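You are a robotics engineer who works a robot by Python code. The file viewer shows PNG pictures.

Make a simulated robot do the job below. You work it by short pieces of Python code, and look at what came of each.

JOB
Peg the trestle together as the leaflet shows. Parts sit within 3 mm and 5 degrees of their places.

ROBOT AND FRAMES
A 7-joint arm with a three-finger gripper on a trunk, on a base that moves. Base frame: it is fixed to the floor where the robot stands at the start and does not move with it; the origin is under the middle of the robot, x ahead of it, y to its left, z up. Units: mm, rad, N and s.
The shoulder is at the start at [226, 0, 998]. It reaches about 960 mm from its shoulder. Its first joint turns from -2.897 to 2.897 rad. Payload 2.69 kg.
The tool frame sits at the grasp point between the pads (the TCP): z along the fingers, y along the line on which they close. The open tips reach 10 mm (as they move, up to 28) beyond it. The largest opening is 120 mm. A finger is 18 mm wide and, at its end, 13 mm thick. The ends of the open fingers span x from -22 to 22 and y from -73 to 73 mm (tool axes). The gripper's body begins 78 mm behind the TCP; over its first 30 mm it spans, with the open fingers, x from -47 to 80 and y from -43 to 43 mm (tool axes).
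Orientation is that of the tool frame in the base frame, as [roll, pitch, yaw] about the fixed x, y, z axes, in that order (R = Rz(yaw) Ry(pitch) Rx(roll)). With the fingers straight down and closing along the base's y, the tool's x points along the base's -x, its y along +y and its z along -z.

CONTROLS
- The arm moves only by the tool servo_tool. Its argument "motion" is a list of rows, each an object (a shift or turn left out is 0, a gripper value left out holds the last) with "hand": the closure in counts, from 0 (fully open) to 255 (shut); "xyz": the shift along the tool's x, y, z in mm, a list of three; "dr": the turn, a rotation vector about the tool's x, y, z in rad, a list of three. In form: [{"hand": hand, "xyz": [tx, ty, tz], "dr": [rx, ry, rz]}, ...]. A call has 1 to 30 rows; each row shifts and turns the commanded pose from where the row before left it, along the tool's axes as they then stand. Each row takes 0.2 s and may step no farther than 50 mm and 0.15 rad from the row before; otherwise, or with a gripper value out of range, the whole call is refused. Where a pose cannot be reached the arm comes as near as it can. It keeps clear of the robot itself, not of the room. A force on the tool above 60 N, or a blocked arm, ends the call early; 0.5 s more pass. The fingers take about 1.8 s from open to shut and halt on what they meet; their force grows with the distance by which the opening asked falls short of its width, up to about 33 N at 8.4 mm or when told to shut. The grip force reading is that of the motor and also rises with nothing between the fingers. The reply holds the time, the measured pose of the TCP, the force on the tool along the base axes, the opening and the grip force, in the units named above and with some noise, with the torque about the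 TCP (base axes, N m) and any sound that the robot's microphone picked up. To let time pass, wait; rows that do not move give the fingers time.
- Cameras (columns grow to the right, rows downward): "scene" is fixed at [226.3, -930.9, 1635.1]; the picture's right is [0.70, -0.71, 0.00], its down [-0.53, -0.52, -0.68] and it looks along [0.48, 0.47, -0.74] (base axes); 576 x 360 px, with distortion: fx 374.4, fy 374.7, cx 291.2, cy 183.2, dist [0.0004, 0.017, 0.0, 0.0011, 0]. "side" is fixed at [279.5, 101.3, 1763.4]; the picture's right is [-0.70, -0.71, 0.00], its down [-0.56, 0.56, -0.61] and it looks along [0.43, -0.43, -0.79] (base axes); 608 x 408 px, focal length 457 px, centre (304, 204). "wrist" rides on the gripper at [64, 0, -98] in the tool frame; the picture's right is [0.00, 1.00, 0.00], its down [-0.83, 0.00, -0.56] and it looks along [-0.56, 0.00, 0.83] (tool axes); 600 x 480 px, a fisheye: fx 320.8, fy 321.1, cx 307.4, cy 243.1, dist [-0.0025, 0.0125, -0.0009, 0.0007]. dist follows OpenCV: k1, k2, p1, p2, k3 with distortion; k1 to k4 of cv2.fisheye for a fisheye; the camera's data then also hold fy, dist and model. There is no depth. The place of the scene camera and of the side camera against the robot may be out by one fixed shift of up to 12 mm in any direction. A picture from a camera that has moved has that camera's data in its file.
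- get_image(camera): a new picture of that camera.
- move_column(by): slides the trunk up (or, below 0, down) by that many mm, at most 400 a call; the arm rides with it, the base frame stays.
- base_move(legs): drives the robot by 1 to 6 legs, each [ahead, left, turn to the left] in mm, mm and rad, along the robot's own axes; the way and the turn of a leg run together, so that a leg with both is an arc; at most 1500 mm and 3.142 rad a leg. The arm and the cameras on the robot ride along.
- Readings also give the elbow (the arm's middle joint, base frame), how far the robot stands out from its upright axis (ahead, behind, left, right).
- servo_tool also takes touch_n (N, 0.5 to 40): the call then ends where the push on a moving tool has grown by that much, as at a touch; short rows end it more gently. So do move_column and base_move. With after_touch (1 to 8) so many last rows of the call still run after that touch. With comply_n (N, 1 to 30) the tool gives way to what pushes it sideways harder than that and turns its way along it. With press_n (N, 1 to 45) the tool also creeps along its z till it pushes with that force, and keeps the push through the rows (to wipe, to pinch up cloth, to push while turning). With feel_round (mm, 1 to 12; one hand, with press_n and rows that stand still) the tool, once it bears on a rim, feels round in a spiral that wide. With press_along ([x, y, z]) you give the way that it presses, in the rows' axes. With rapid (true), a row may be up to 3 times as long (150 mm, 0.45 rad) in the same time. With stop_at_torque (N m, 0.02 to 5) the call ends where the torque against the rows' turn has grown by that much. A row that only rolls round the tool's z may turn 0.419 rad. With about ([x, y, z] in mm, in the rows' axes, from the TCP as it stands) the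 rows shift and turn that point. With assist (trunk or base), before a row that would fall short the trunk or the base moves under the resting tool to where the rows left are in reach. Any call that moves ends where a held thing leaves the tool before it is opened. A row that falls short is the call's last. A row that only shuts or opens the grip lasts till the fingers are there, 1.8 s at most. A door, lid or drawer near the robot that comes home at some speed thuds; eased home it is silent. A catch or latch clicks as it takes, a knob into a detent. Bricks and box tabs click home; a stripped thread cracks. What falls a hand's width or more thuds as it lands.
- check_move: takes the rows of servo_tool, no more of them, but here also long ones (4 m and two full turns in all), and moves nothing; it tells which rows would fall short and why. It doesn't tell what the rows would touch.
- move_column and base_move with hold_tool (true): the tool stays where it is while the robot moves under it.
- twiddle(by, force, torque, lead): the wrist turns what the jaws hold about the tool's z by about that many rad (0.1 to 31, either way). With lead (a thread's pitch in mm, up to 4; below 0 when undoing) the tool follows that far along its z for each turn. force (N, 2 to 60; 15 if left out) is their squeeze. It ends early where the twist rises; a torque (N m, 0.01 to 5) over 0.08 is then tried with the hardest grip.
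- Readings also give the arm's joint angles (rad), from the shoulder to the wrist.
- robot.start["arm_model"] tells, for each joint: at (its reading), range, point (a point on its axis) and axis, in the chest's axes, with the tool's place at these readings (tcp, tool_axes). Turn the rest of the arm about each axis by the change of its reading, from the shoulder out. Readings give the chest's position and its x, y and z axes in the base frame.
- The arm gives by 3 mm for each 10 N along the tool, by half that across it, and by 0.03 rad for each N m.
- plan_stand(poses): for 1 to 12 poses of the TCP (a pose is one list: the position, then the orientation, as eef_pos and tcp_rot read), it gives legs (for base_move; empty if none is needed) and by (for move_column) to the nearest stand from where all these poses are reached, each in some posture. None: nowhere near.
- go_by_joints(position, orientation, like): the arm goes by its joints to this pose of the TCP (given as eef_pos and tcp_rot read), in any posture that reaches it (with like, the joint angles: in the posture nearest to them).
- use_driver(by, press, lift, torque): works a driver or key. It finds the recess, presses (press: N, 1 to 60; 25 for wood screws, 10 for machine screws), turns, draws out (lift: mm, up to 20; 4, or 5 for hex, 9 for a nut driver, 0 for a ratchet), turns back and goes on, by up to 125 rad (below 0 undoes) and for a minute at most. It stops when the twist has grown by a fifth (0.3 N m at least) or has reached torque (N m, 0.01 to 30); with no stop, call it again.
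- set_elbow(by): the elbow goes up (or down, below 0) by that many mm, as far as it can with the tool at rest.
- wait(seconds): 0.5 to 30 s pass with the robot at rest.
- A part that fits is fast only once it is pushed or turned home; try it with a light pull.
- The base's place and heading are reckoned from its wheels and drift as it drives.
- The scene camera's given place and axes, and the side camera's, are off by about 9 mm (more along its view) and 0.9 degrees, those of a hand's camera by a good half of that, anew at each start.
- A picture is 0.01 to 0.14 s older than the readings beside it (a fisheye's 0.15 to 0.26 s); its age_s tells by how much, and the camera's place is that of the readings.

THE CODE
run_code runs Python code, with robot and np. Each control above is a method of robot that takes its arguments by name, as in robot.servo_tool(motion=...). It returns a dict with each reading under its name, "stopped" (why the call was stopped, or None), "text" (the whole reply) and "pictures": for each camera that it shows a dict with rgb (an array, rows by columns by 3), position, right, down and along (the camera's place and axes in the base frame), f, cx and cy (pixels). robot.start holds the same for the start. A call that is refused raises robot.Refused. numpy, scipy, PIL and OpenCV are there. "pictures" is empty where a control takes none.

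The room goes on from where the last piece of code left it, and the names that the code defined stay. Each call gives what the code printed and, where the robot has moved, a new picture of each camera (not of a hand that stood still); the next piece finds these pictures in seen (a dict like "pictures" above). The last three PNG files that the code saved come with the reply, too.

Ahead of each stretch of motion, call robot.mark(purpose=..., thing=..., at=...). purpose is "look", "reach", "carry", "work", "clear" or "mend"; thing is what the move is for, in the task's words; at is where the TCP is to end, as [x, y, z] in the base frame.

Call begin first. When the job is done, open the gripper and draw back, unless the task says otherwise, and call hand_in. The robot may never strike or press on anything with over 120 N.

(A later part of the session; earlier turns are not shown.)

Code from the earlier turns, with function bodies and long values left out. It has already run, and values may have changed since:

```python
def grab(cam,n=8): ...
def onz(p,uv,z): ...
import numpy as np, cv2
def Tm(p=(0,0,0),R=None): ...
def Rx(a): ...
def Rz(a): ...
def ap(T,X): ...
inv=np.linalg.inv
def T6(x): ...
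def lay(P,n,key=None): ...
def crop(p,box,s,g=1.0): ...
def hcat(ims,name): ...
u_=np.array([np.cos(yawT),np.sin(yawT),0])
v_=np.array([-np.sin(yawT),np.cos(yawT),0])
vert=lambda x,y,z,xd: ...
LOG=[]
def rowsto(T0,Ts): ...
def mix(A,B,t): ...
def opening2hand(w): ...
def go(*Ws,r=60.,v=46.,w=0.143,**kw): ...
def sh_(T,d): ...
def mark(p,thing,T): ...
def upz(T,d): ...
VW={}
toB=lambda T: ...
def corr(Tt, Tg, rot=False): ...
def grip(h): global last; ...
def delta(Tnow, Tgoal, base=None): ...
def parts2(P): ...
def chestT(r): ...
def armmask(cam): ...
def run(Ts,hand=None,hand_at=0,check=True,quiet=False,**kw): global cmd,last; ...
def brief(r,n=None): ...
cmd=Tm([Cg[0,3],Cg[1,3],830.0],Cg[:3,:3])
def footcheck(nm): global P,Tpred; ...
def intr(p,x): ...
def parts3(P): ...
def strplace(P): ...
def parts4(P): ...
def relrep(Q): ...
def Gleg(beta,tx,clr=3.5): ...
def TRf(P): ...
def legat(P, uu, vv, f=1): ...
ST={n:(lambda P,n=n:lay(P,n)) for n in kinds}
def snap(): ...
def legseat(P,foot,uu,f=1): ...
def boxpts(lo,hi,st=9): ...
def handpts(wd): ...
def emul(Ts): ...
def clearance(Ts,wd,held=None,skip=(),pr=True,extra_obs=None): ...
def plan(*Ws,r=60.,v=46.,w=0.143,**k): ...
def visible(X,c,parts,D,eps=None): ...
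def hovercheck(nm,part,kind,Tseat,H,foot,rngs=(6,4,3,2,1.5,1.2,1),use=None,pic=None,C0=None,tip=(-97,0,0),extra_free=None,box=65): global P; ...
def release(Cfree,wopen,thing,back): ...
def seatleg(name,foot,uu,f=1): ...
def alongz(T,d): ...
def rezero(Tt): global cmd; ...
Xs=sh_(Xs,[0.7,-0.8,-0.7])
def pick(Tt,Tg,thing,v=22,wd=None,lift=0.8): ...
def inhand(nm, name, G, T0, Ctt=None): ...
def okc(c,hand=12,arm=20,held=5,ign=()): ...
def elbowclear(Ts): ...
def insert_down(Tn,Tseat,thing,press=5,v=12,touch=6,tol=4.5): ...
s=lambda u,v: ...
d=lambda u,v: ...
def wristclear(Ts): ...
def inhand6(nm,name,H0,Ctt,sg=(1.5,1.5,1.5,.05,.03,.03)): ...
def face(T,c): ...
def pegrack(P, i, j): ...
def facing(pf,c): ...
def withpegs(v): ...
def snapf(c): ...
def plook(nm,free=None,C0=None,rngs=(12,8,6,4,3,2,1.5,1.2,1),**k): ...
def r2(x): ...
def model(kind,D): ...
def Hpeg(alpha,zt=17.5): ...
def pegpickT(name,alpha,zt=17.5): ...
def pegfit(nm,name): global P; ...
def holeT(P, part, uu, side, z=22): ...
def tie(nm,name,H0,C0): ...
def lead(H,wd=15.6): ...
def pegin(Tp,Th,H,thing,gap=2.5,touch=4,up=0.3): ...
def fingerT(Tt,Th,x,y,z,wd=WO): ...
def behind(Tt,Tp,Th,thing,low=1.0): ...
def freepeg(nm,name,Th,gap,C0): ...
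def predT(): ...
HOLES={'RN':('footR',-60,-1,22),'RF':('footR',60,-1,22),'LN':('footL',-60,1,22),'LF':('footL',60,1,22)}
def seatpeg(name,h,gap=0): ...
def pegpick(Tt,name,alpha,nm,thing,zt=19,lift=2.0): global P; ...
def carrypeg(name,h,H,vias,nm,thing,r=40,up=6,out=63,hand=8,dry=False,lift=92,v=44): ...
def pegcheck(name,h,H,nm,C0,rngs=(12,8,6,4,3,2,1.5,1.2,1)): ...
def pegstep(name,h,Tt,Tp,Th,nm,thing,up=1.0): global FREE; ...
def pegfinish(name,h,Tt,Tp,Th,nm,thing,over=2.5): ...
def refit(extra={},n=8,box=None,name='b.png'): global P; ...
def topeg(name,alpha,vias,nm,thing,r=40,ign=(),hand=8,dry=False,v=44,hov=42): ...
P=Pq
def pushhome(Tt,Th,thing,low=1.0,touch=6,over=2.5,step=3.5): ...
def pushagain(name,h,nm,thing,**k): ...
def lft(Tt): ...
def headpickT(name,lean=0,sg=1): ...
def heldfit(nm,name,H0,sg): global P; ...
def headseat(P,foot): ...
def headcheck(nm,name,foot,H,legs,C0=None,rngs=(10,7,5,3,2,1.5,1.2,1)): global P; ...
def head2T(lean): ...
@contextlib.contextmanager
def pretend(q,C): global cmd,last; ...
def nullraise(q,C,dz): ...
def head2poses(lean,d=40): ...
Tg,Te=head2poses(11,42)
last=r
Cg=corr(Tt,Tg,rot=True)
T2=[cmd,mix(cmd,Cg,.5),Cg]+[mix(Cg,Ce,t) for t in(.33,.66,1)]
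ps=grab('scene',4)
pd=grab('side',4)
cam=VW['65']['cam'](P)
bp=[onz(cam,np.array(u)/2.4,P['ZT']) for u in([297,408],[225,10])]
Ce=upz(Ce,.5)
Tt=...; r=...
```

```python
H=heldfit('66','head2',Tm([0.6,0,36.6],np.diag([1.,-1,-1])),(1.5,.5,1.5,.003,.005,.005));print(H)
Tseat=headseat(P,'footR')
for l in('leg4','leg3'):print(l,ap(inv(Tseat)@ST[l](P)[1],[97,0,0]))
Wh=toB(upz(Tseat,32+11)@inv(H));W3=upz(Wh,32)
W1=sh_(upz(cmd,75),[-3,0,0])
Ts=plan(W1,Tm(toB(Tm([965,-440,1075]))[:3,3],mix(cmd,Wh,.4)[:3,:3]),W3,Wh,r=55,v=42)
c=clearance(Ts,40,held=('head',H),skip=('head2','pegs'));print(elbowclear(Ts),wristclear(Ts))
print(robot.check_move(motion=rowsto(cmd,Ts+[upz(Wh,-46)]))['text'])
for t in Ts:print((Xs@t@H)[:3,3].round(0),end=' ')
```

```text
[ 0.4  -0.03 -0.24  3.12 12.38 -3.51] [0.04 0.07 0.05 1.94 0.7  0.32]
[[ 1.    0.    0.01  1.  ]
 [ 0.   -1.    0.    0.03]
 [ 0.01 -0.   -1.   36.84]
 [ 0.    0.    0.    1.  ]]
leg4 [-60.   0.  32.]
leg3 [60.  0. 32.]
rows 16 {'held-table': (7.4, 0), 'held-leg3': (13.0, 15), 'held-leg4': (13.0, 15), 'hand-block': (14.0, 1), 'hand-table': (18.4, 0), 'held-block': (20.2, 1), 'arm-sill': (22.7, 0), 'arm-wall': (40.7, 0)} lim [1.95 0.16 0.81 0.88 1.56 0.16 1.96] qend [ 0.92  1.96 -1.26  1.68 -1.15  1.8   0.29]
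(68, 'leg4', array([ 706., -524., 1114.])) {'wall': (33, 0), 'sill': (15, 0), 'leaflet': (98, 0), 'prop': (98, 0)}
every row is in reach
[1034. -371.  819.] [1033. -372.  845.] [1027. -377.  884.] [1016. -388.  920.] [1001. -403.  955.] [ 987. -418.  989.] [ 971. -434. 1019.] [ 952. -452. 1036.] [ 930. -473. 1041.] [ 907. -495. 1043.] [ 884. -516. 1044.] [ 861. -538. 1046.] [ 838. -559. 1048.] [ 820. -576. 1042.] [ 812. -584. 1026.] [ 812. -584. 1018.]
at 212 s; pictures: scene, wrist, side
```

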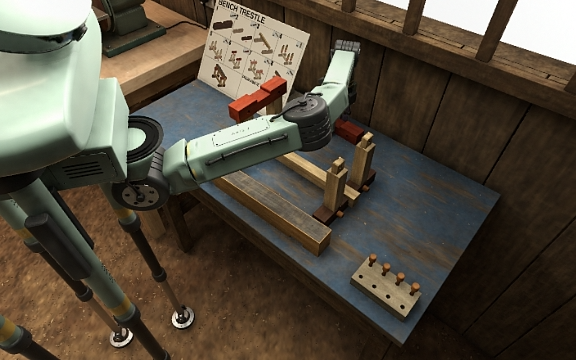

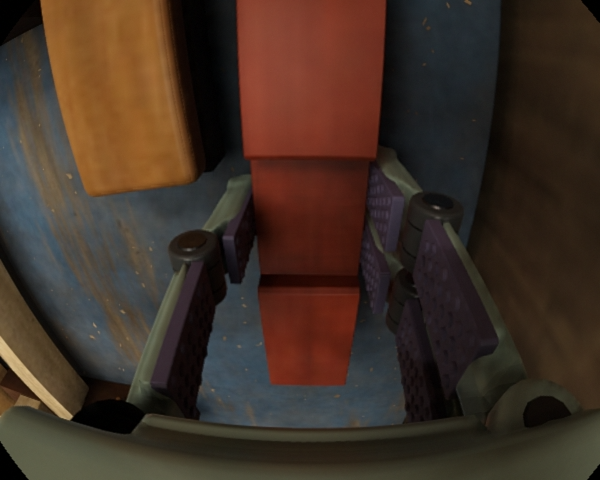

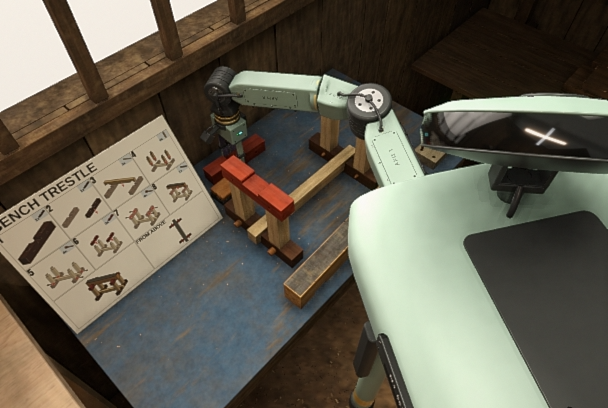

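```python
H=Tm(H[:3,3],mix(H,inv(Tt)@ST['head2'](P)[1],.5)[:3,:3]);Wh=toB(upz(Tseat,32+12)@inv(H));W3=upz(Wh,32)
Ts=plan(W1,Tm(toB(Tm([965,-440,1075]))[:3,3],mix(cmd,Wh,.4)[:3,:3]),W3,Wh,r=55,v=42)
mark('carry','second head onto right legs',Wh);run(Ts)
Tt,Tw,Tq,Pq=headcheck('67','head2','footR',H,('leg4','leg3'))
```

```text
t215.5 rows16 pos[816.2, -593.7, 1049.4] err[ 1.1 -0.9  1.3] rerr[1. 8. 1.] F[0.5, 0.9, -0.8] M[0.0, 0.02, -0.01] w40.2 gf32.5 q[ 0.91  1.99 -1.3   1.66 -1.11  1.78  0.26] el[474.4, -665.6, 1192.8] stop= []
n [1565] mad [0.19]
  true-cmd [ 2.3 -0.9  1.3] [0.2 7.9 3.8]  true-read [1.1 0.  0. ] [-0.8  0.1  2.5]  true-cam [ 0.7 -0.7 -0.5] [-0.6  0.3 -2.5]
  sd [0.31 0.2  0.1  0.55 0.55 0.17] tool [ 812.77 -584.85 1056.83]
slip [-0.04 -0.09 -0.04  1.1   3.13  1.36]
wrist (array([ 1.9, -1. , 45.3,  1.6, 11. ,  5.1]), [array([-61.8,   1.3, -14. ]), array([ 58.2,   0.7, -12.7])])
fixed (array([ 0.7, -0.6, 43.1, -5.3,  2.4,  4.8]), [array([-60.9,   1.2, -11.3]), array([ 59.1,   0.5, -10.9])]) [0.28 0.26 0.24 6.49 3.27 2.52]
at 215 s; pictures: scene, wrist, side, a.png, b.png
```

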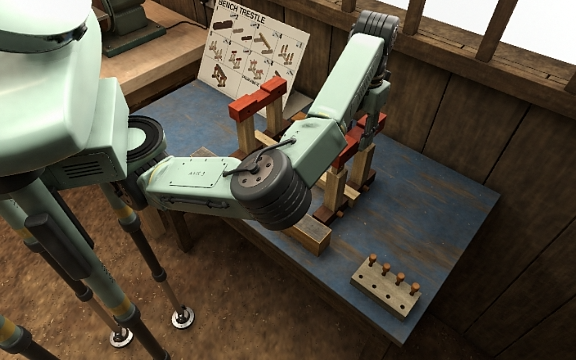

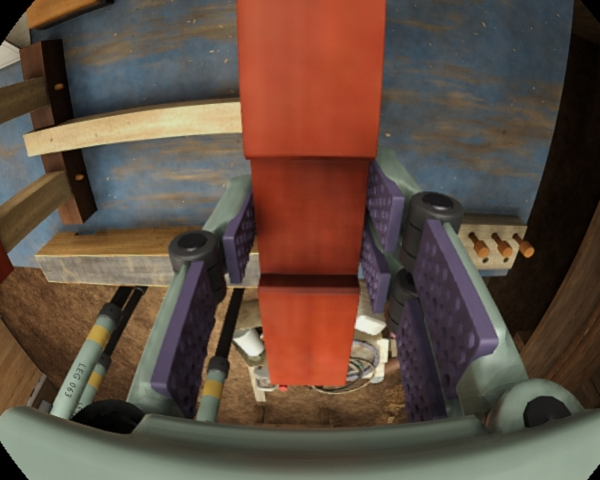

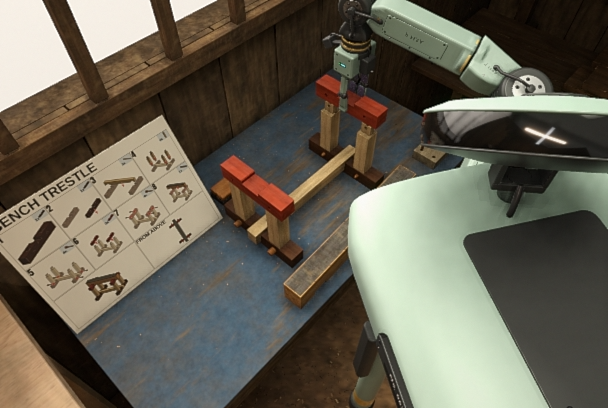

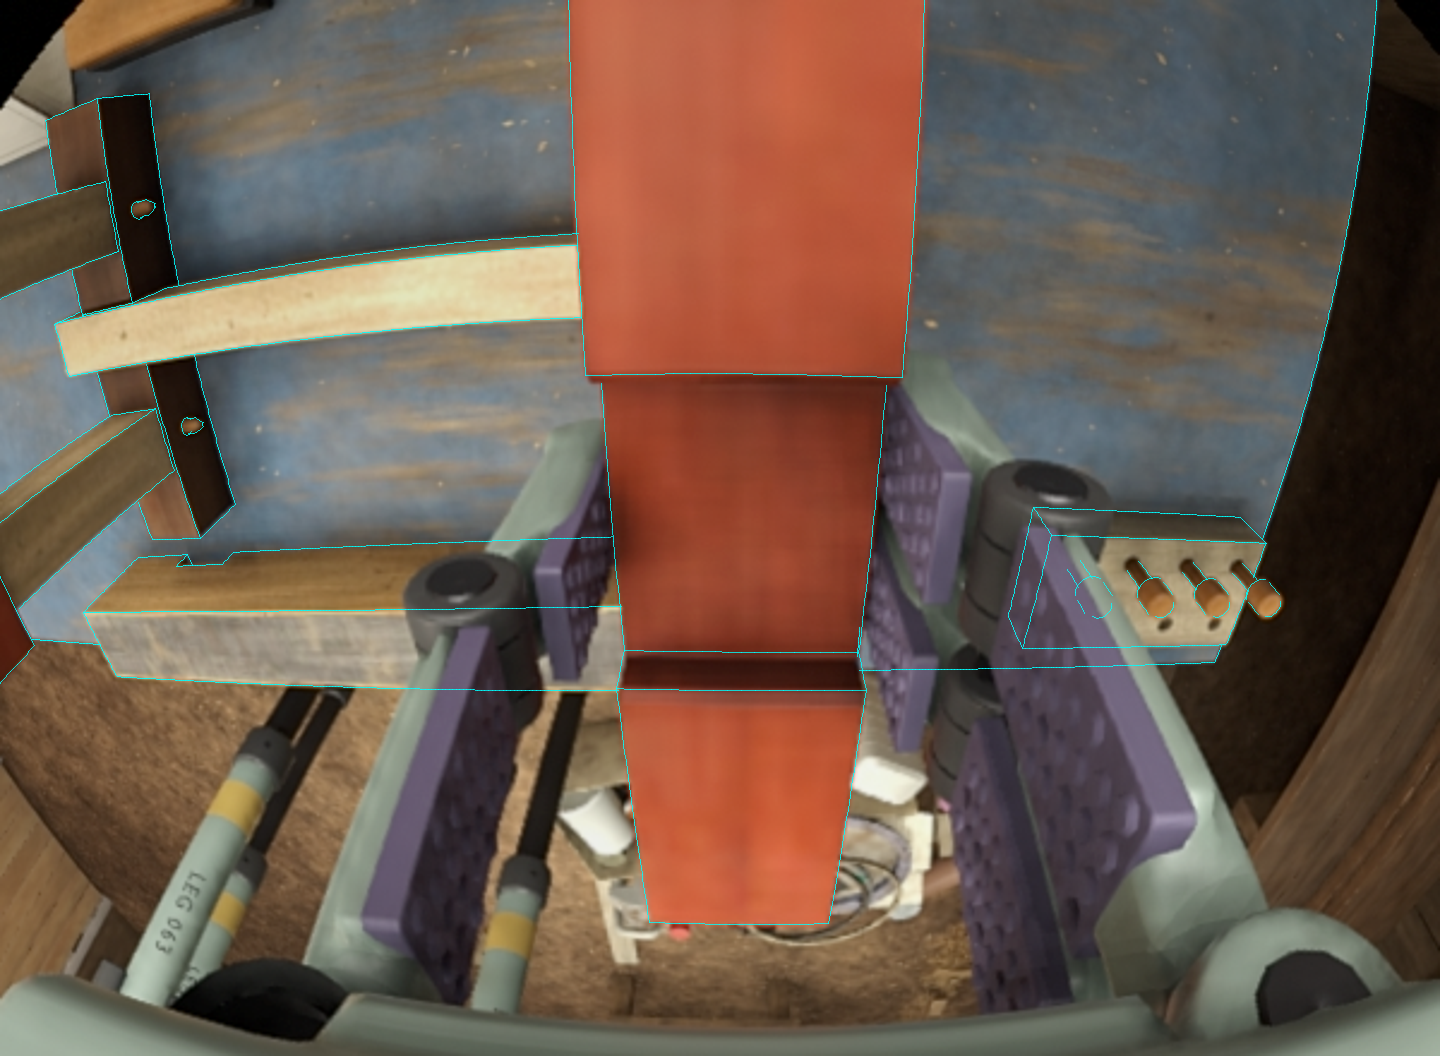

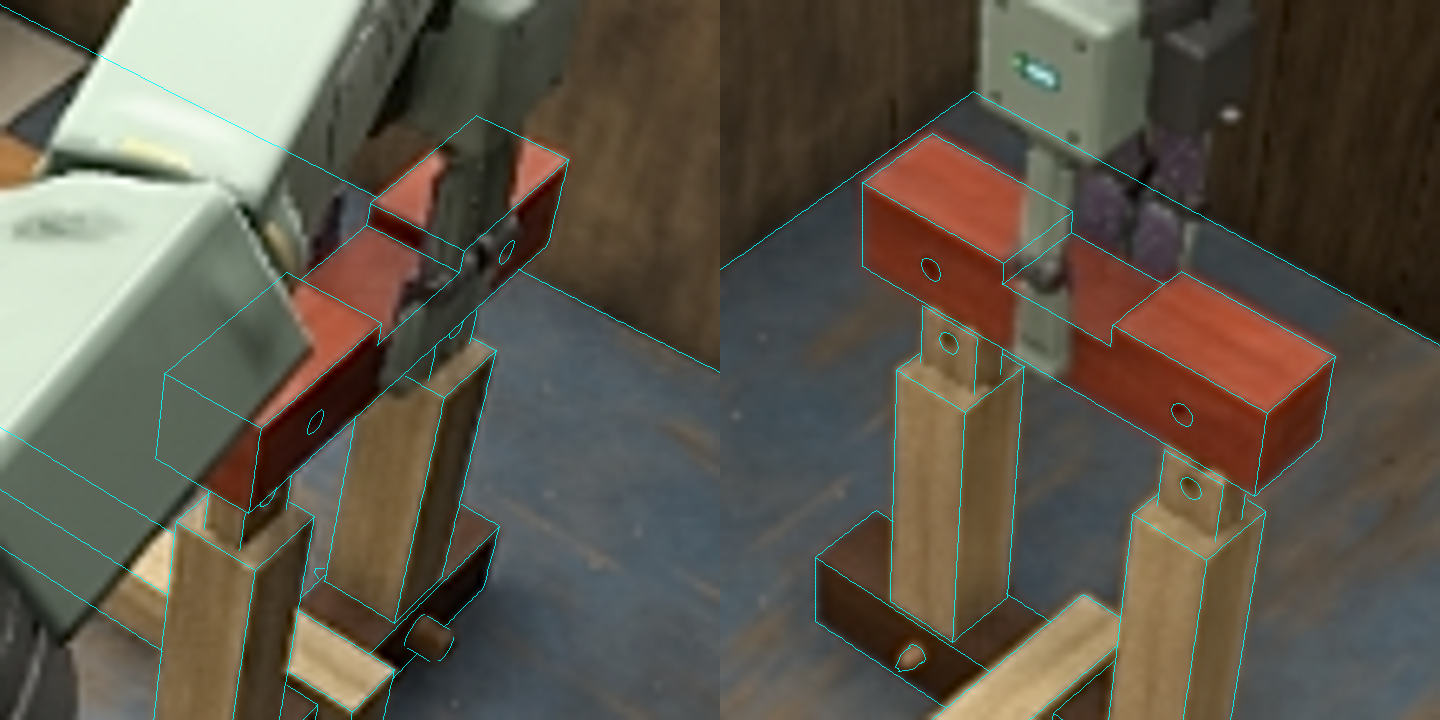

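```python
Tn=mix(Tw,Tq,.65);Tseat=headseat(P,'footR')@Tm([0,0.1,0],Rz(.002))
Cs=delta(Tn,Tseat);h=Tn[2,3]-Tseat[2,3];print(h,Cs[:3,3]-cmd[:3,3])
mark('carry','second head onto right legs',Cs)
zs=[h-2,h-6,35.5,33.5,32,30.5,29,27,24]+list(np.arange(20,3,-4.5))+[3,0.5,-1.5,-3]
r=run([upz(Cs,z) for z in zs],touch_n=13);print('left',cmd[2,3]-Cs[2,3])
Tt,Tw,Tq,Pq=headcheck('68','head2','footR',H,('leg4','leg3'),C0=predT())
```

```text
43.897197064964985 [ -1.31   0.74 -43.91]
t219.1 rows17 pos[815.0, -592.7, 1005.9] err[ 1.2 -0.7  4.7] rerr[ 3.  8. -4.] F[1.3, -1.6, 6.7] M[-0.02, 0.09, 0.0] w40.2 gf32.7 q[ 0.93  1.94 -1.34  1.74 -1.16  1.71  0.3 ] el[467.7, -674.6, 1174.9] stop= []
left -3.0
n [1549] mad [0.18]
  true-cmd [ 2.3 -0.6  2.7] [-0.7 10.1 -0.1]  true-read [ 1.1  0.  -2.1] [-3.9  1.9  3.6]  true-cam [ 0.9  0.4 -4.6] [-1.8  0.3 -1.8]
  sd [0.25 0.18 0.08 0.56 0.47 0.15] tool [ 811.51 -583.9  1011.27]
slip [ 0.02 -0.08  0.08  0.57  3.25  1.8 ]
wrist (array([ 0.9,  0.1, -0.2,  3.1,  8. , -1.2]), [array([-61.1,  -0. ,  31.7]), array([58.9,  0.1, 32.6])])
fixed (array([-0.1, -0. ,  0.3, -2.7, -1.2, -0.4]), [array([-60.3,   0.1,  31.8]), array([59.7,  0. , 31.7])]) [0.33 0.27 0.28 6.99 3.68 2.98]
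at 219 s; pictures: scene, wrist, side, a.png, b.png
```

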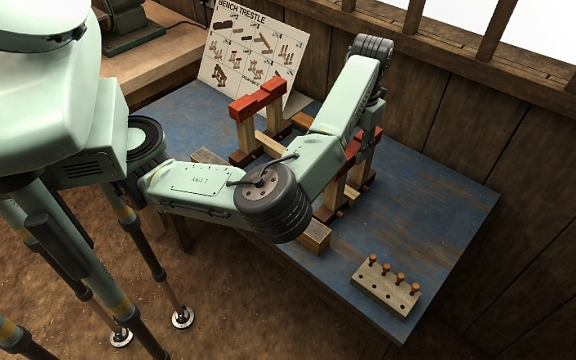

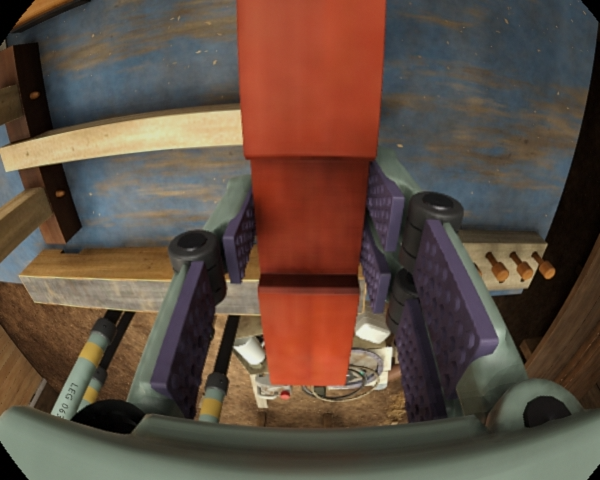

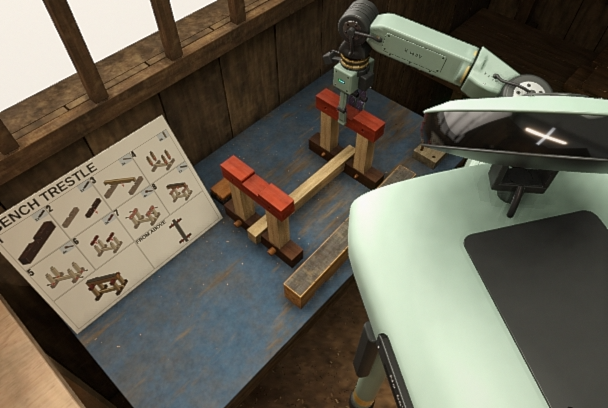

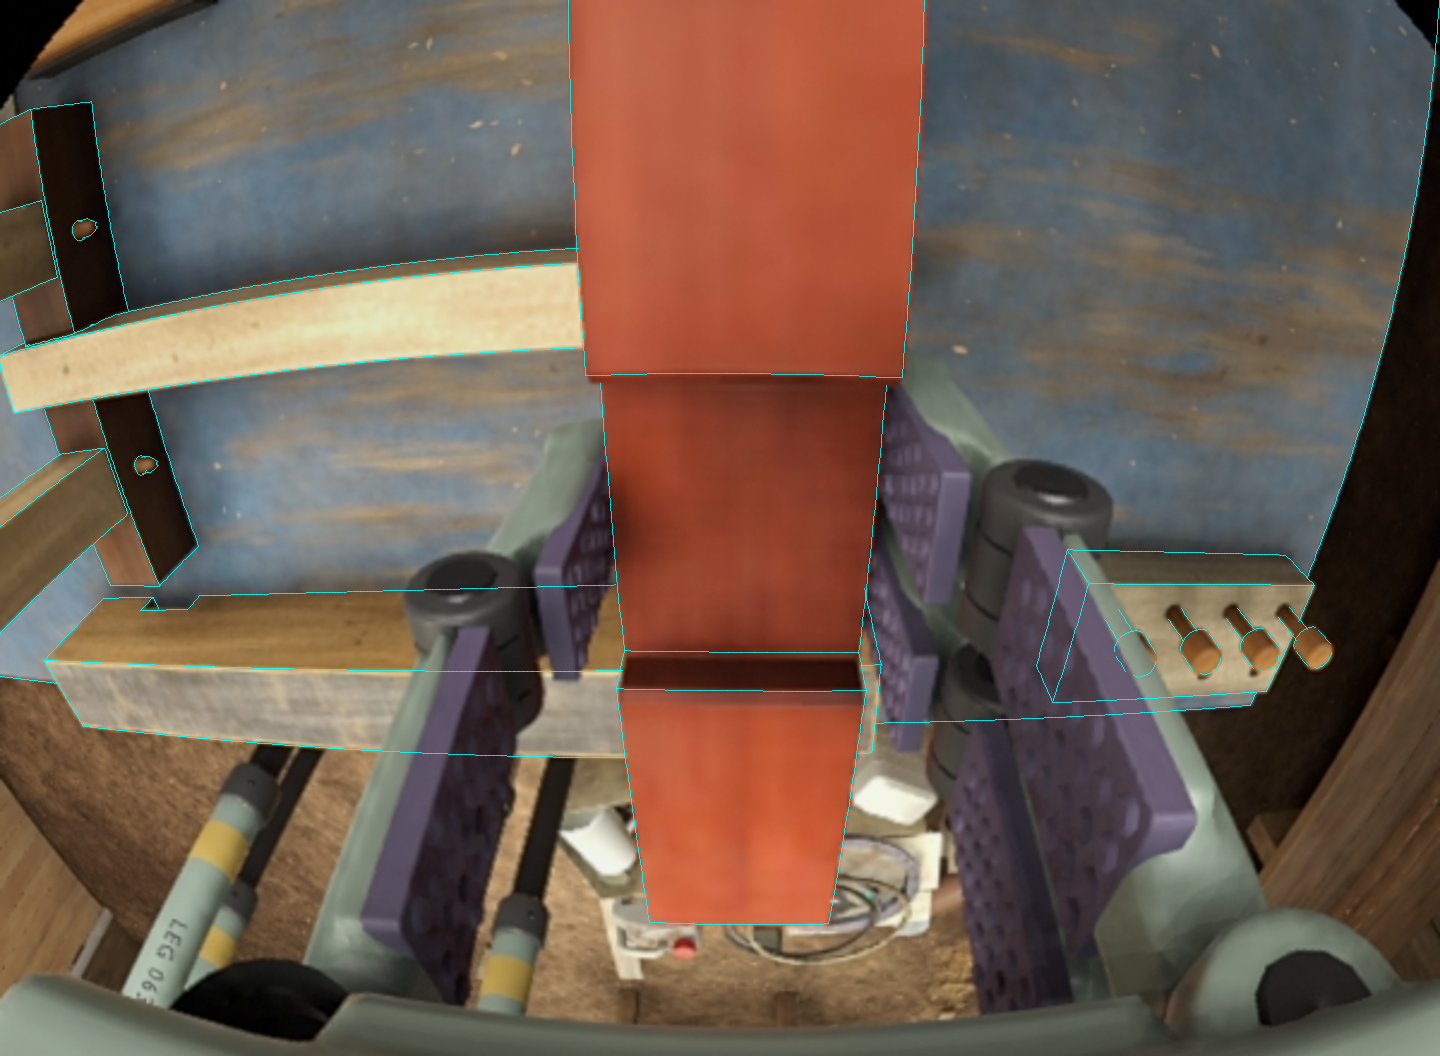

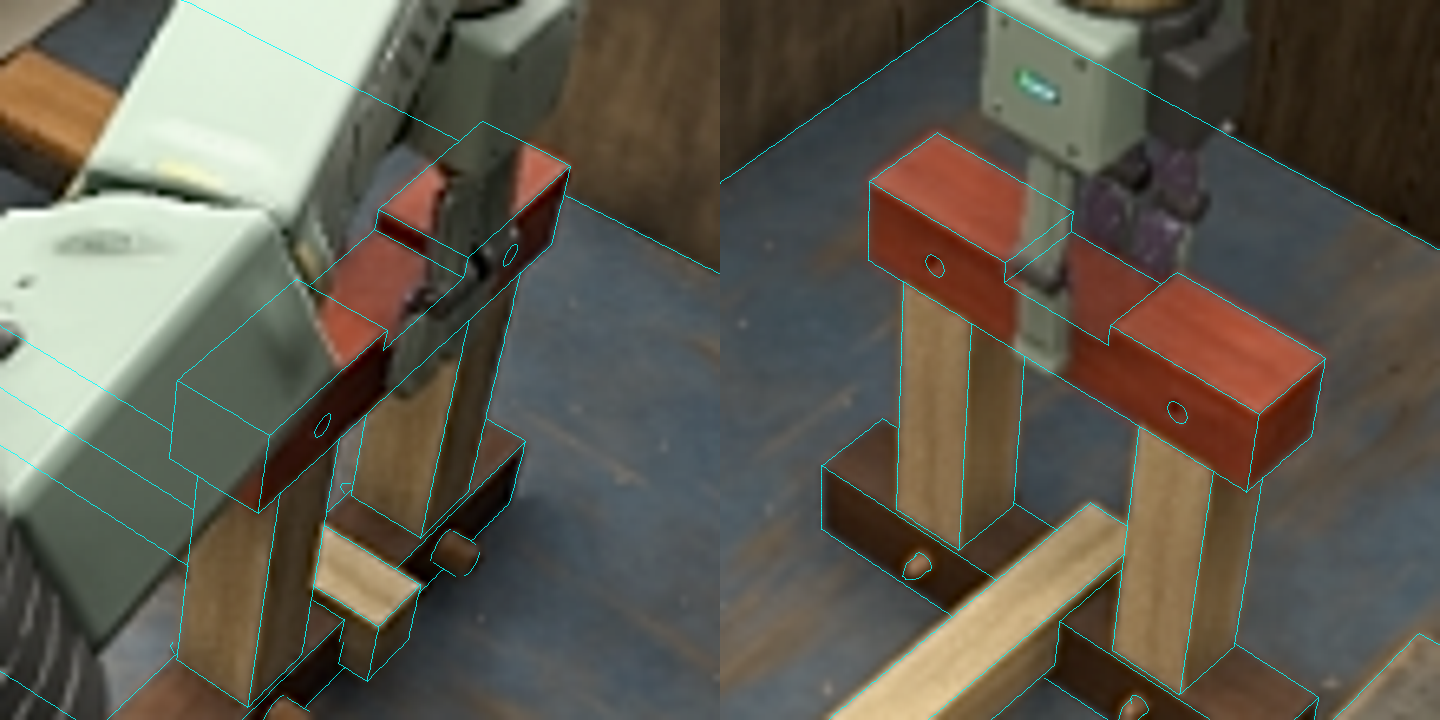

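```python
P['shead2']=np.zeros(6);ST['head2']=lambda P:('head',headseat(P,'footR')@T6(P['shead2']))
P['tR']=np.zeros(1);P['tLf']=np.zeros(1)
def tilted(P,n,key,tk,side):
    k,T=lay(P,n,key);return k,T@Tm([0,-side*20,0])@Tm([0,0,0],Rx(side*P[tk][0]))@Tm([0,side*20,0])
print(ST['footR'](P)[1],tilted(P,'footR','footR1','tR',-1)[1])
ST['footR']=lambda P:tilted(P,'footR','footR1','tR',-1);ST['footL']=lambda P:tilted(P,'footL','footL1','tLf',1)
HOLES.update({'URN':('head2',-60,-1,18),'URF':('head2',60,-1,18),'ULN':('head1',-60,1,18),'ULF':('head1',60,1,18)})
_pp=pegpickT
HX=0.
def pegpickT(name,alpha,zt=17.5):
    T=_pp(name,alpha,zt);return T@Tm([-HX,0,0])
HX=-6.;AL=87
Hn=inv(pegpickT('peg01',AL,19))@ST['peg01'](P)[1];z=Hn[:3,2];y=np.array([0,0,1.]);y=y-z*(y@z);y/=np.linalg.norm(y);Hn=Tm(Hn[:3,3],np.c_[np.cross(y,z),y,z]);print(Hn,lead(Hn))
C0_=upz(cmd,4)
with pretend(np.array(last['joint angles']),C0_):
    for name,h,vs in(('peg01','URN',[]),):
        Tg=pegpickT(name,AL,19);Wh=toB(upz(alongz(Tg,-42),3));W2=toB(upz(alongz(Tg,-55),35))
        Ts=plan(upz(cmd,55),mix(sh_(upz(cmd,75),-70*v_),W2,.2),W2,Wh,r=45,v=44)
        c=clearance(Ts,55,skip=('pegs',));c=clearance(Ts+[toB(Tg)],24,skip=('pegs',));print(elbowclear(Ts+[toB(Tg)]))
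        q=emul(Ts+[toB(Tg)])[-1][0];TsA=Ts+[toB(Tg)]
print(robot.check_move(motion=rowsto(cmd,TsA))['text'])
viasU=[vert(660,-640,1040,u_),vert(720,-420,1085,u_+v_),vert(770,-215,1085,v_)]
with pretend(q,toB(Tg)):
    for h,vs in(('URN',[]),('URF',[]),('ULF',viasU),('ULN',viasU)):
        Th=holeT(P,*HOLES[h]);Wh=toB(alongz(Th,-61)@inv(Hn));W2=toB(upz(alongz(Th,-85),12 if h[1]=='R' else 30)@inv(Hn))
        Ts=plan(upz(cmd,105),*[toB(x) for x in vs],W2,Wh,r=60,v=44)+[toB(alongz(Th,-11)@inv(Hn))]
        print(h);c=clearance(Ts,16,held=('peg',Hn),skip=('peg01','pegs'));print(elbowclear(Ts),wristclear(Ts))
```

```text
[[   1.     -0.04    0.    811.83]
 [   0.04    1.      0.   -583.96]
 [   0.      0.      1.    804.66]
 [   0.      0.      0.      1.  ]] [[   1.     -0.04    0.    811.83]
 [   0.04    1.      0.   -583.96]
 [   0.      0.      1.    804.66]
 [   0.      0.      0.      1.  ]]
[[  0.     0.05  -1.   -13.49]
 [ -1.     0.    -0.    -0.  ]
 [  0.     1.     0.05  19.39]
 [  0.     0.     0.     1.  ]] (np.float64(8.945910912188104), np.float64(26.367223169371886), np.float64(10.392294395594408))
rows 15 {'hand-head2': (6.7, 0), 'hand-rack': (21.4, 14)} lim [0.82 0.22 1.26 0.42 1.42 0.23 2.  ] qend [ 2.04  0.55 -1.24  1.96 -1.25  1.22 -1.01]
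rows 16 {'hand-head2': (-8.9, 0), 'hand-peg11': (3.2, 15), 'hand-peg01': (4.2, 15), 'hand-rack': (16.1, 15), 'hand-leg4': (21.8, 0)} lim [0.82 0.22 1.26 0.42 1.42 0.23 2.  ] qend [ 1.96  0.54 -1.26  1.96 -1.3   1.13 -0.99]
(233, 'head2', array([ 464., -671., 1180.]))
every row is in reach
URN
rows 21 {'held-head2': (-18.7, 20), 'held-rack': (-14.4, 0), 'held-leg4': (-7.8, 20), 'hand-head2': (2.1, 20), 'hand-peg11': (7.2, 0), 'hand-leg4': (10.7, 20), 'held-table': (14.7, 0), 'held-peg11': (20.5, 0), 'hand-rack': (22.2, 0)} lim [0.92 0.26 1.23 0.29 1.08 0.22 1.26] qend [ 1.12  1.91 -1.31  1.79 -1.13  1.73  1.74]
(240, 'table', array([ 260., -489.,  747.])) {'wall': (334, 20), 'sill': (330, 20), 'leaflet': (493, 20), 'prop': (493, 20)}
URF
rows 21 {'held-head2': (-18.7, 20), 'held-rack': (-14.4, 0), 'held-leg3': (-7.8, 20), 'hand-head2': (2.1, 20), 'hand-peg11': (7.2, 0), 'hand-leg3': (10.7, 20), 'held-table': (14.7, 0), 'held-peg11': (20.5, 0), 'hand-rack': (22.2, 0)} lim [0.92 0.26 1.12 0.32 0.99 0.19 1.3 ] qend [ 0.76  1.9  -1.42  1.41 -1.21  1.76  1.7 ]
(167, 'head2', array([ 527., -661., 1157.])) {'wall': (216, 20), 'sill': (218, 20), 'leaflet': (433, 20), 'prop': (432, 20)}
ULF
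rows 30 {'held-head1': (-18.7, 29), 'held-rack': (-14.6, 0), 'held-leg2': (-7.8, 29), 'hand-head1': (2.1, 29), 'hand-peg11': (7.2, 0), 'hand-leg2': (10.7, 29), 'held-table': (14.9, 0), 'hand-head2': (16.0, 14), 'held-peg11': (20.5, 0), 'hand-rack': (22.4, 0)} lim [0.92 0.17 1.21 0.4  1.51 0.17 2.04] qend [ 0.1   1.92 -1.33  1.75 -1.2   1.77 -0.45]
(106, 'head2', array([ 689., -517., 1177.])) {'wall': (204, 29), 'sill': (204, 28), 'leaflet': (208, 28), 'prop': (207, 28)}
ULN
rows 29 {'held-head1': (-18.7, 28), 'held-rack': (-14.7, 0), 'held-leg1': (-7.8, 28), 'hand-head1': (2.1, 28), 'hand-peg11': (7.2, 0), 'hand-leg1': (10.8, 28), 'held-table': (15.0, 0), 'hand-head2': (15.5, 14), 'held-peg11': (20.5, 0), 'hand-rack': (22.5, 0)} lim [0.92 0.17 1.33 0.4  1.51 0.17 2.04] qend [ 0.24  1.9  -1.16  2.12 -1.08  1.77 -0.17]
(103, 'head2', array([ 690., -513., 1180.])) {'wall': (303, 23), 'sill': (320, 23), 'leaflet': (308, 28), 'prop': (309, 27)}
at 219 s; pictures: scene, wrist, side
```

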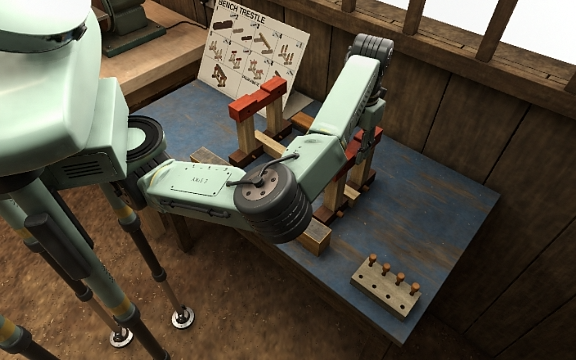

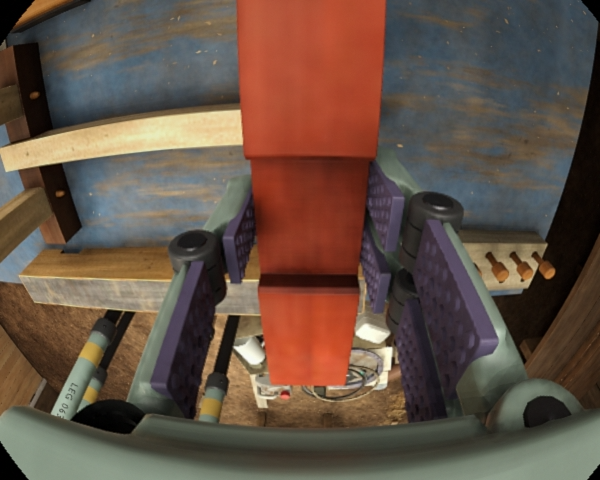

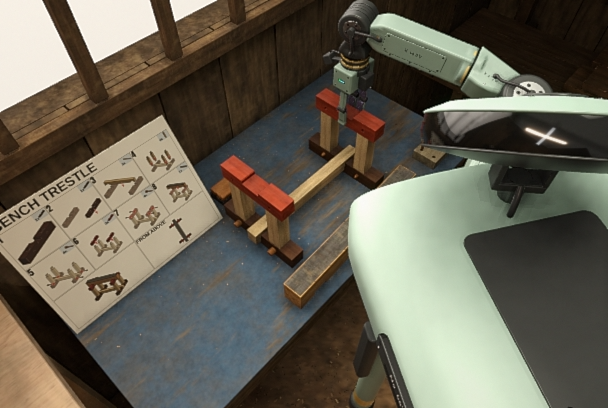

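```python
def lead(H,wd=15.6):
    X=ap(inv(H),handpts(wd));m=X[:,1]>-25
    return X[m,2].max(),-99,X[:,1].max()
release(upz(cmd,4.5),55,'second head',upz(cmd,60))
Tg=pegpickT('peg01',AL,19);Wh=toB(upz(alongz(Tg,-42),3));W2=toB(upz(alongz(Tg,-55),35))
Ts=plan(upz(cmd,62),mix(sh_(upz(cmd,75),-70*v_),W2,.2),W2,Wh,r=40,v=44)
c=clearance(Ts,55,skip=('pegs',))
if okc(c,hand=10,ign=('hand-head2',)):
    mark('reach','fifth peg',Wh);run(Ts,hand=opening2hand(24),hand_at=5)
    plook('69');Tt=pegfit('69','peg01')
    refit({'shead1':[1,1,1,.01,.01,.01],'shead2':[1,1,1,.01,.01,.01]})
```

```text
t220.3 rowsNone pos[816.7, -592.7, 1008.1] err[ 2.9 -0.7  2.4] rerr[ 4.  8. -4.] F[0.8, 1.0, -0.8] M[0.01, 0.02, 0.01] w54.5 gf0.1 q[ 0.93  1.94 -1.34  1.74 -1.16  1.71  0.3 ] el[467.7, -674.6, 1174.9] stop= ['mean force: [0.11, 0.08, -0.45]']
rows 15 {'hand-head2': (6.6, 0), 'hand-rack': (21.4, 14)} lim [0.82 0.21 1.26 0.42 1.42 0.22 2.  ] qend [ 2.04  0.55 -1.24  1.96 -1.25  1.22 -1.  ]
t223.8 rows15 pos[622.8, -769.8, 874.3] err[0.6 0.3 2.4] rerr[-1.  4.  3.] F[0.7, 0.7, -0.1] M[-0.03, 0.02, 0.01] w23.7 gf0.1 q[ 2.05  0.59 -1.27  1.96 -1.22  1.18 -1.01] el[247.6, -475.3, 745.6] stop= []
n [1601] mad [0.25]
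  true-cmd [ 0.5 -0.3  1.8] [-3.7  2.1  0.8]  true-read [-0.  -0.6 -0.6] [-2.9 -2.3 -1.8]  true-cam [ 1.4 -0.6 -0.9] [ 3.2 -2.  -1.3]
  sd [0.07 0.06 0.05 0.33 0.28 0.14] tool [ 620.8  -764.42  881.1 ]
peg offset [ 0.14 -0.15  0.08 -0.12 -1.29  0.  ]
{'footR1': array([ 811.89, -584.23,    2.06]), 'footL1': array([ 799.34, -265.19,    2.34]), 'str2': array([ 805.86, -424.72,   92.13]), 'shead1': array([-0.37, -0.52,  0.37, -0.  , -0.  ,  0.  ]), 'shead2': array([-0.31,  0.03,  0.32, -0.01, -0.  , -0.  ])}
at 224 s; pictures: scene, wrist, side, a.png, b.png
```

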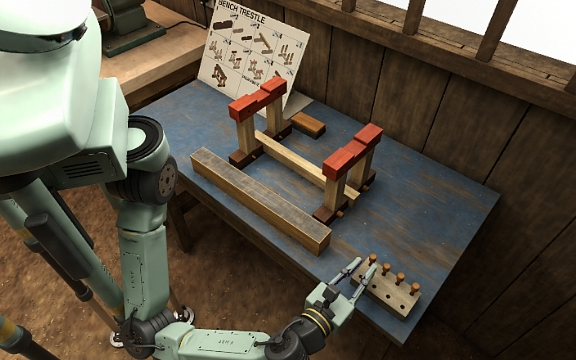

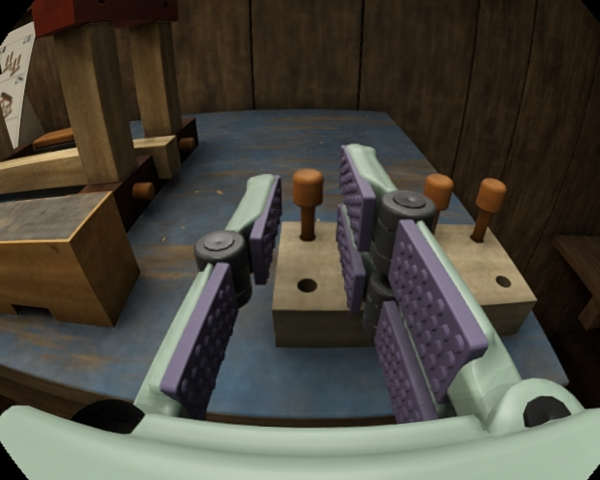

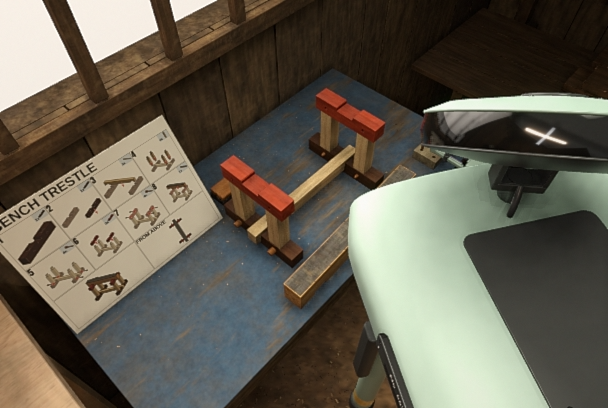

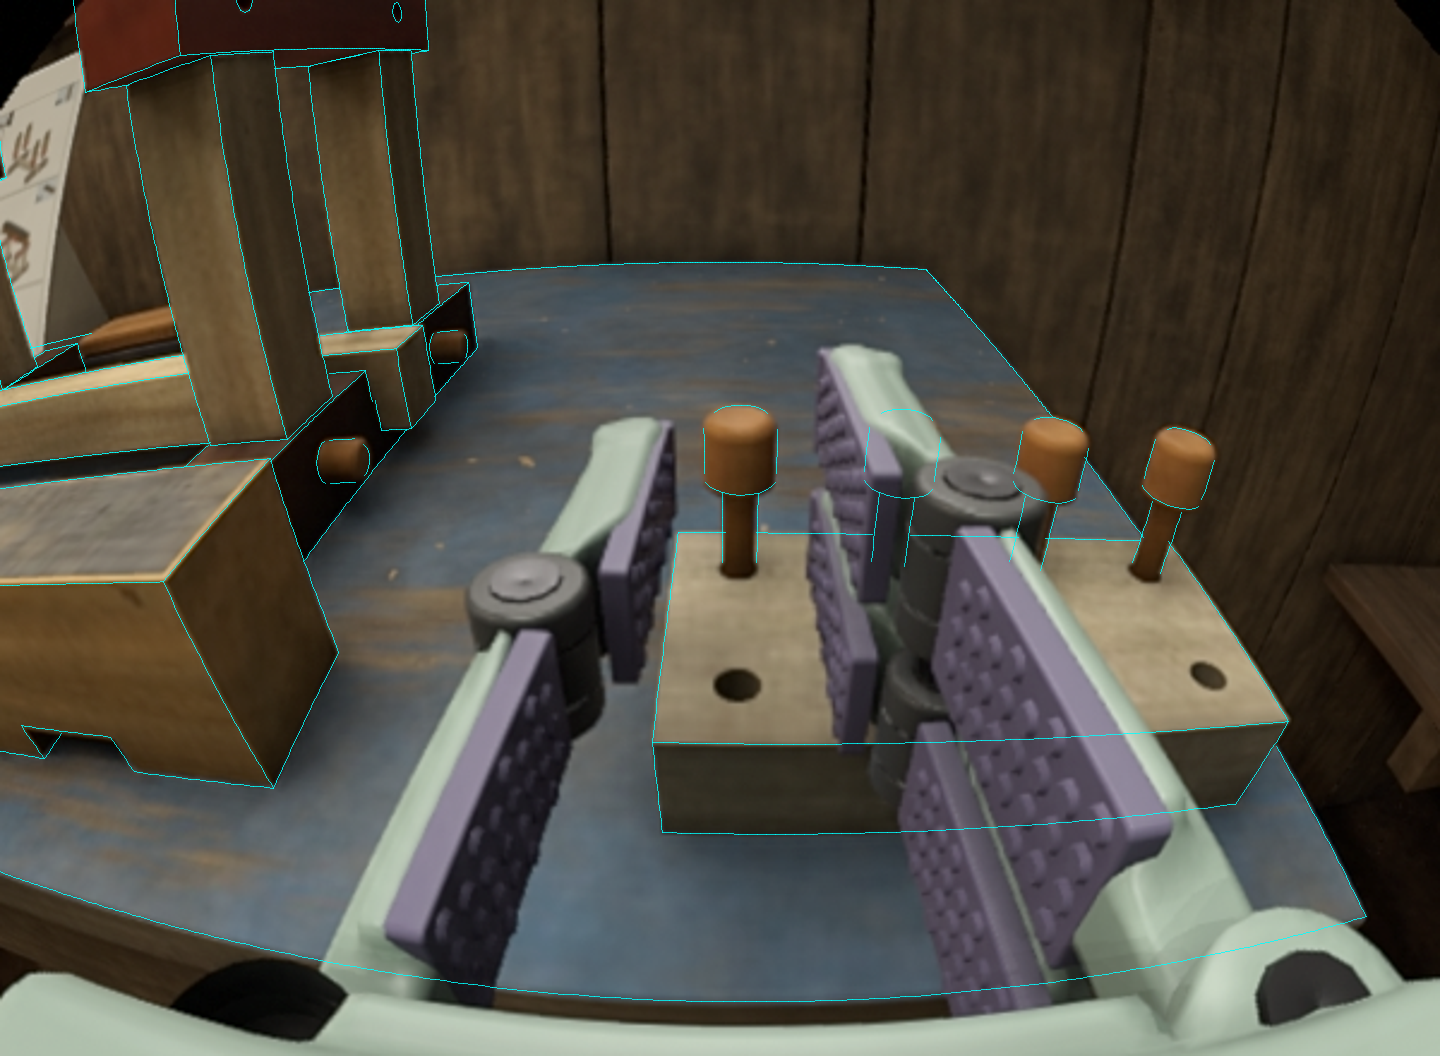

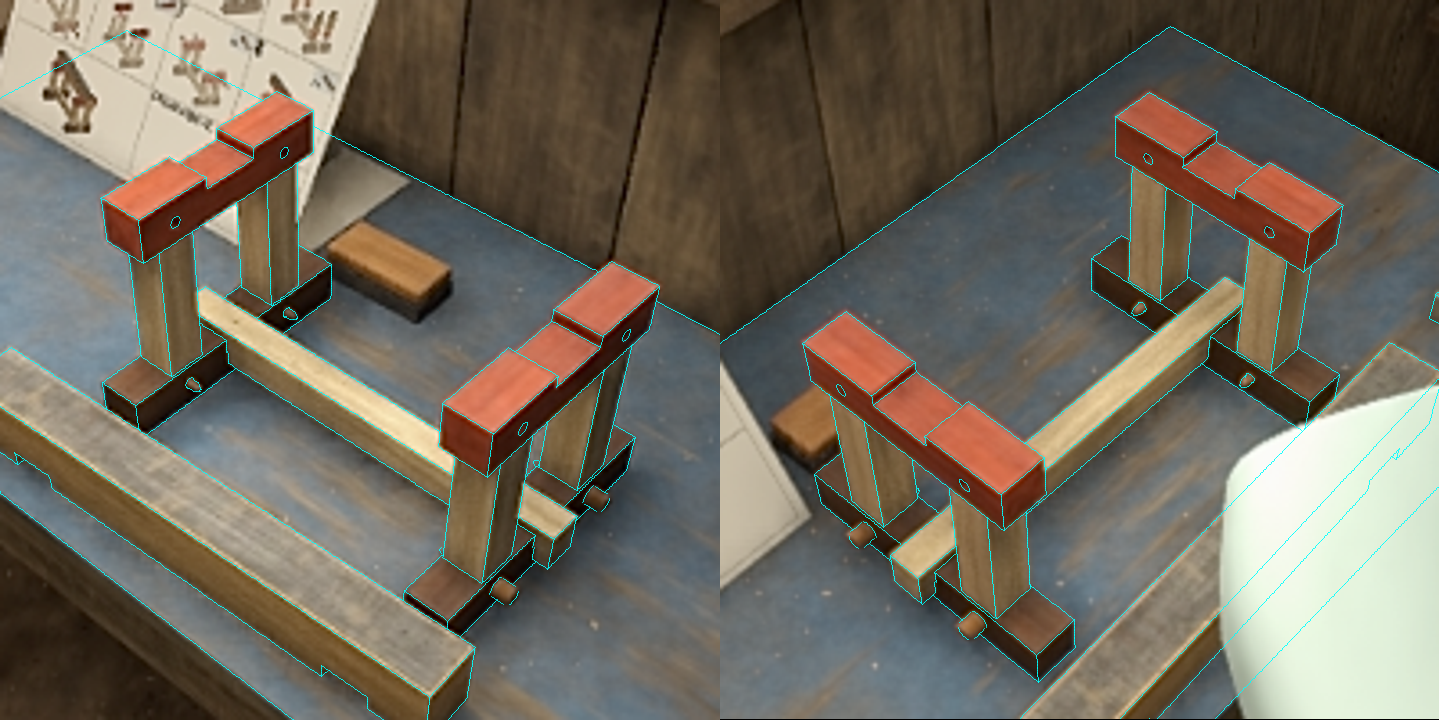

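```python
P['shead1'][2:5]=0;P['shead2'][2:5]=0
def pegpick(Tt,name,alpha,nm,thing,zt=19,lift=2.0):
    global P
    Tg=pegpickT(name,alpha,zt);Cg=upz(corr(Tt,Tg),lift);mark('reach',thing,Cg)
    r=go(Cg,v=18,touch_n=8)
    if r['stopped']:return None,None
    Tt=plook(nm+'a',C0=predT(),rngs=(6,4,3,2,1.5,1.2,1),draw=False);hc=ap(inv(Tt)@ST[name](P)[1],[0,0,-7.5]);print('before grip',hc)
    if hc[0]<HX-1.8 or hc[0]>HX+3.5:go(upz(cmd,hc[0]-HX),v=5)
    grip(255);k='dp'+name[3:]
    Tt=plook(nm,C0=predT(),free={k:[1.5,1.5,.5,.02,.02,0]},rngs=(6,4,3,2,1.5,1.2,1))
    Tp=ST[name](P)[1];Hh=inv(Tt)@Tp;z=Hh[:3,2];y=np.array([0,0,1.]);y=y-z*(y@z);y/=np.linalg.norm(y);Hh=Tm(Hh[:3,3],np.c_[np.cross(y,z),y,z])
    print('head centre',ap(Hh,[0,0,-7.5]),'axis',(z*1000).round(),'lead',np.round(lead(Hh),1));return Tt,Hh
Tt,H=pegpick(Tt,'peg01',AL,'70','fifth peg',lift=2.8)
```

```text
t226.0 rows5 pos[665.0, -768.9, 870.3] err[ 1.8 -0.4  2.5] rerr[-1.  5.  3.] F[0.6, -0.2, 0.3] M[-0.01, -0.01, 0.01] w23.7 gf0.0 q[ 1.97  0.58 -1.29  1.96 -1.28  1.1  -0.99] el[256.8, -488.6, 743.1] stop= []
n [1574] mad [0.22]
  true-cmd [ 0.5 -1.2 -0.4] [-2.4  7.3  0.6]  true-read [-1.3 -0.8 -2.9] [-1.6  1.9 -2. ]  true-cam [ 0.6 -1.2 -2.4] [ 3.1  1.5 -1. ]
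  sd [0.05 0.05 0.03 0.29 0.23 0.13] tool [ 661.68 -763.1   874.82]
before grip [-6.59 -0.8  19.45]
t226.7 rowsNone pos[665.0, -768.8, 870.4] err[ 1.8 -0.3  2.6] rerr[-1.  5.  3.] F[-0.5, 0.2, 0.1] M[-0.03, -0.02, -0.01] w15.7 gf29.5 q[ 1.97  0.58 -1.29  1.96 -1.28  1.1  -0.99] el[256.8, -488.6, 743.1] stop= ['mean force: [0.09, 0.03, 0.05]']
n [1558] mad [0.21]
  true-cmd [ 1.  -0.5 -0.1] [-3.   7.  -0.3]  true-read [-0.8 -0.2 -2.7] [-2.1  1.6 -2.9]  true-cam [ 1.  -0.4 -2.1] [ 2.6  1.4 -1.7]
  sd [0.05 0.05 0.03 0.3  0.24 0.13] tool [ 662.21 -762.34  875.08]
head centre [-6.84  0.35 18.91] axis [-998.  -12.   60.] lead [  8.1 -99.   10.8]
at 227 s; pictures: scene, wrist, side, a.png
```

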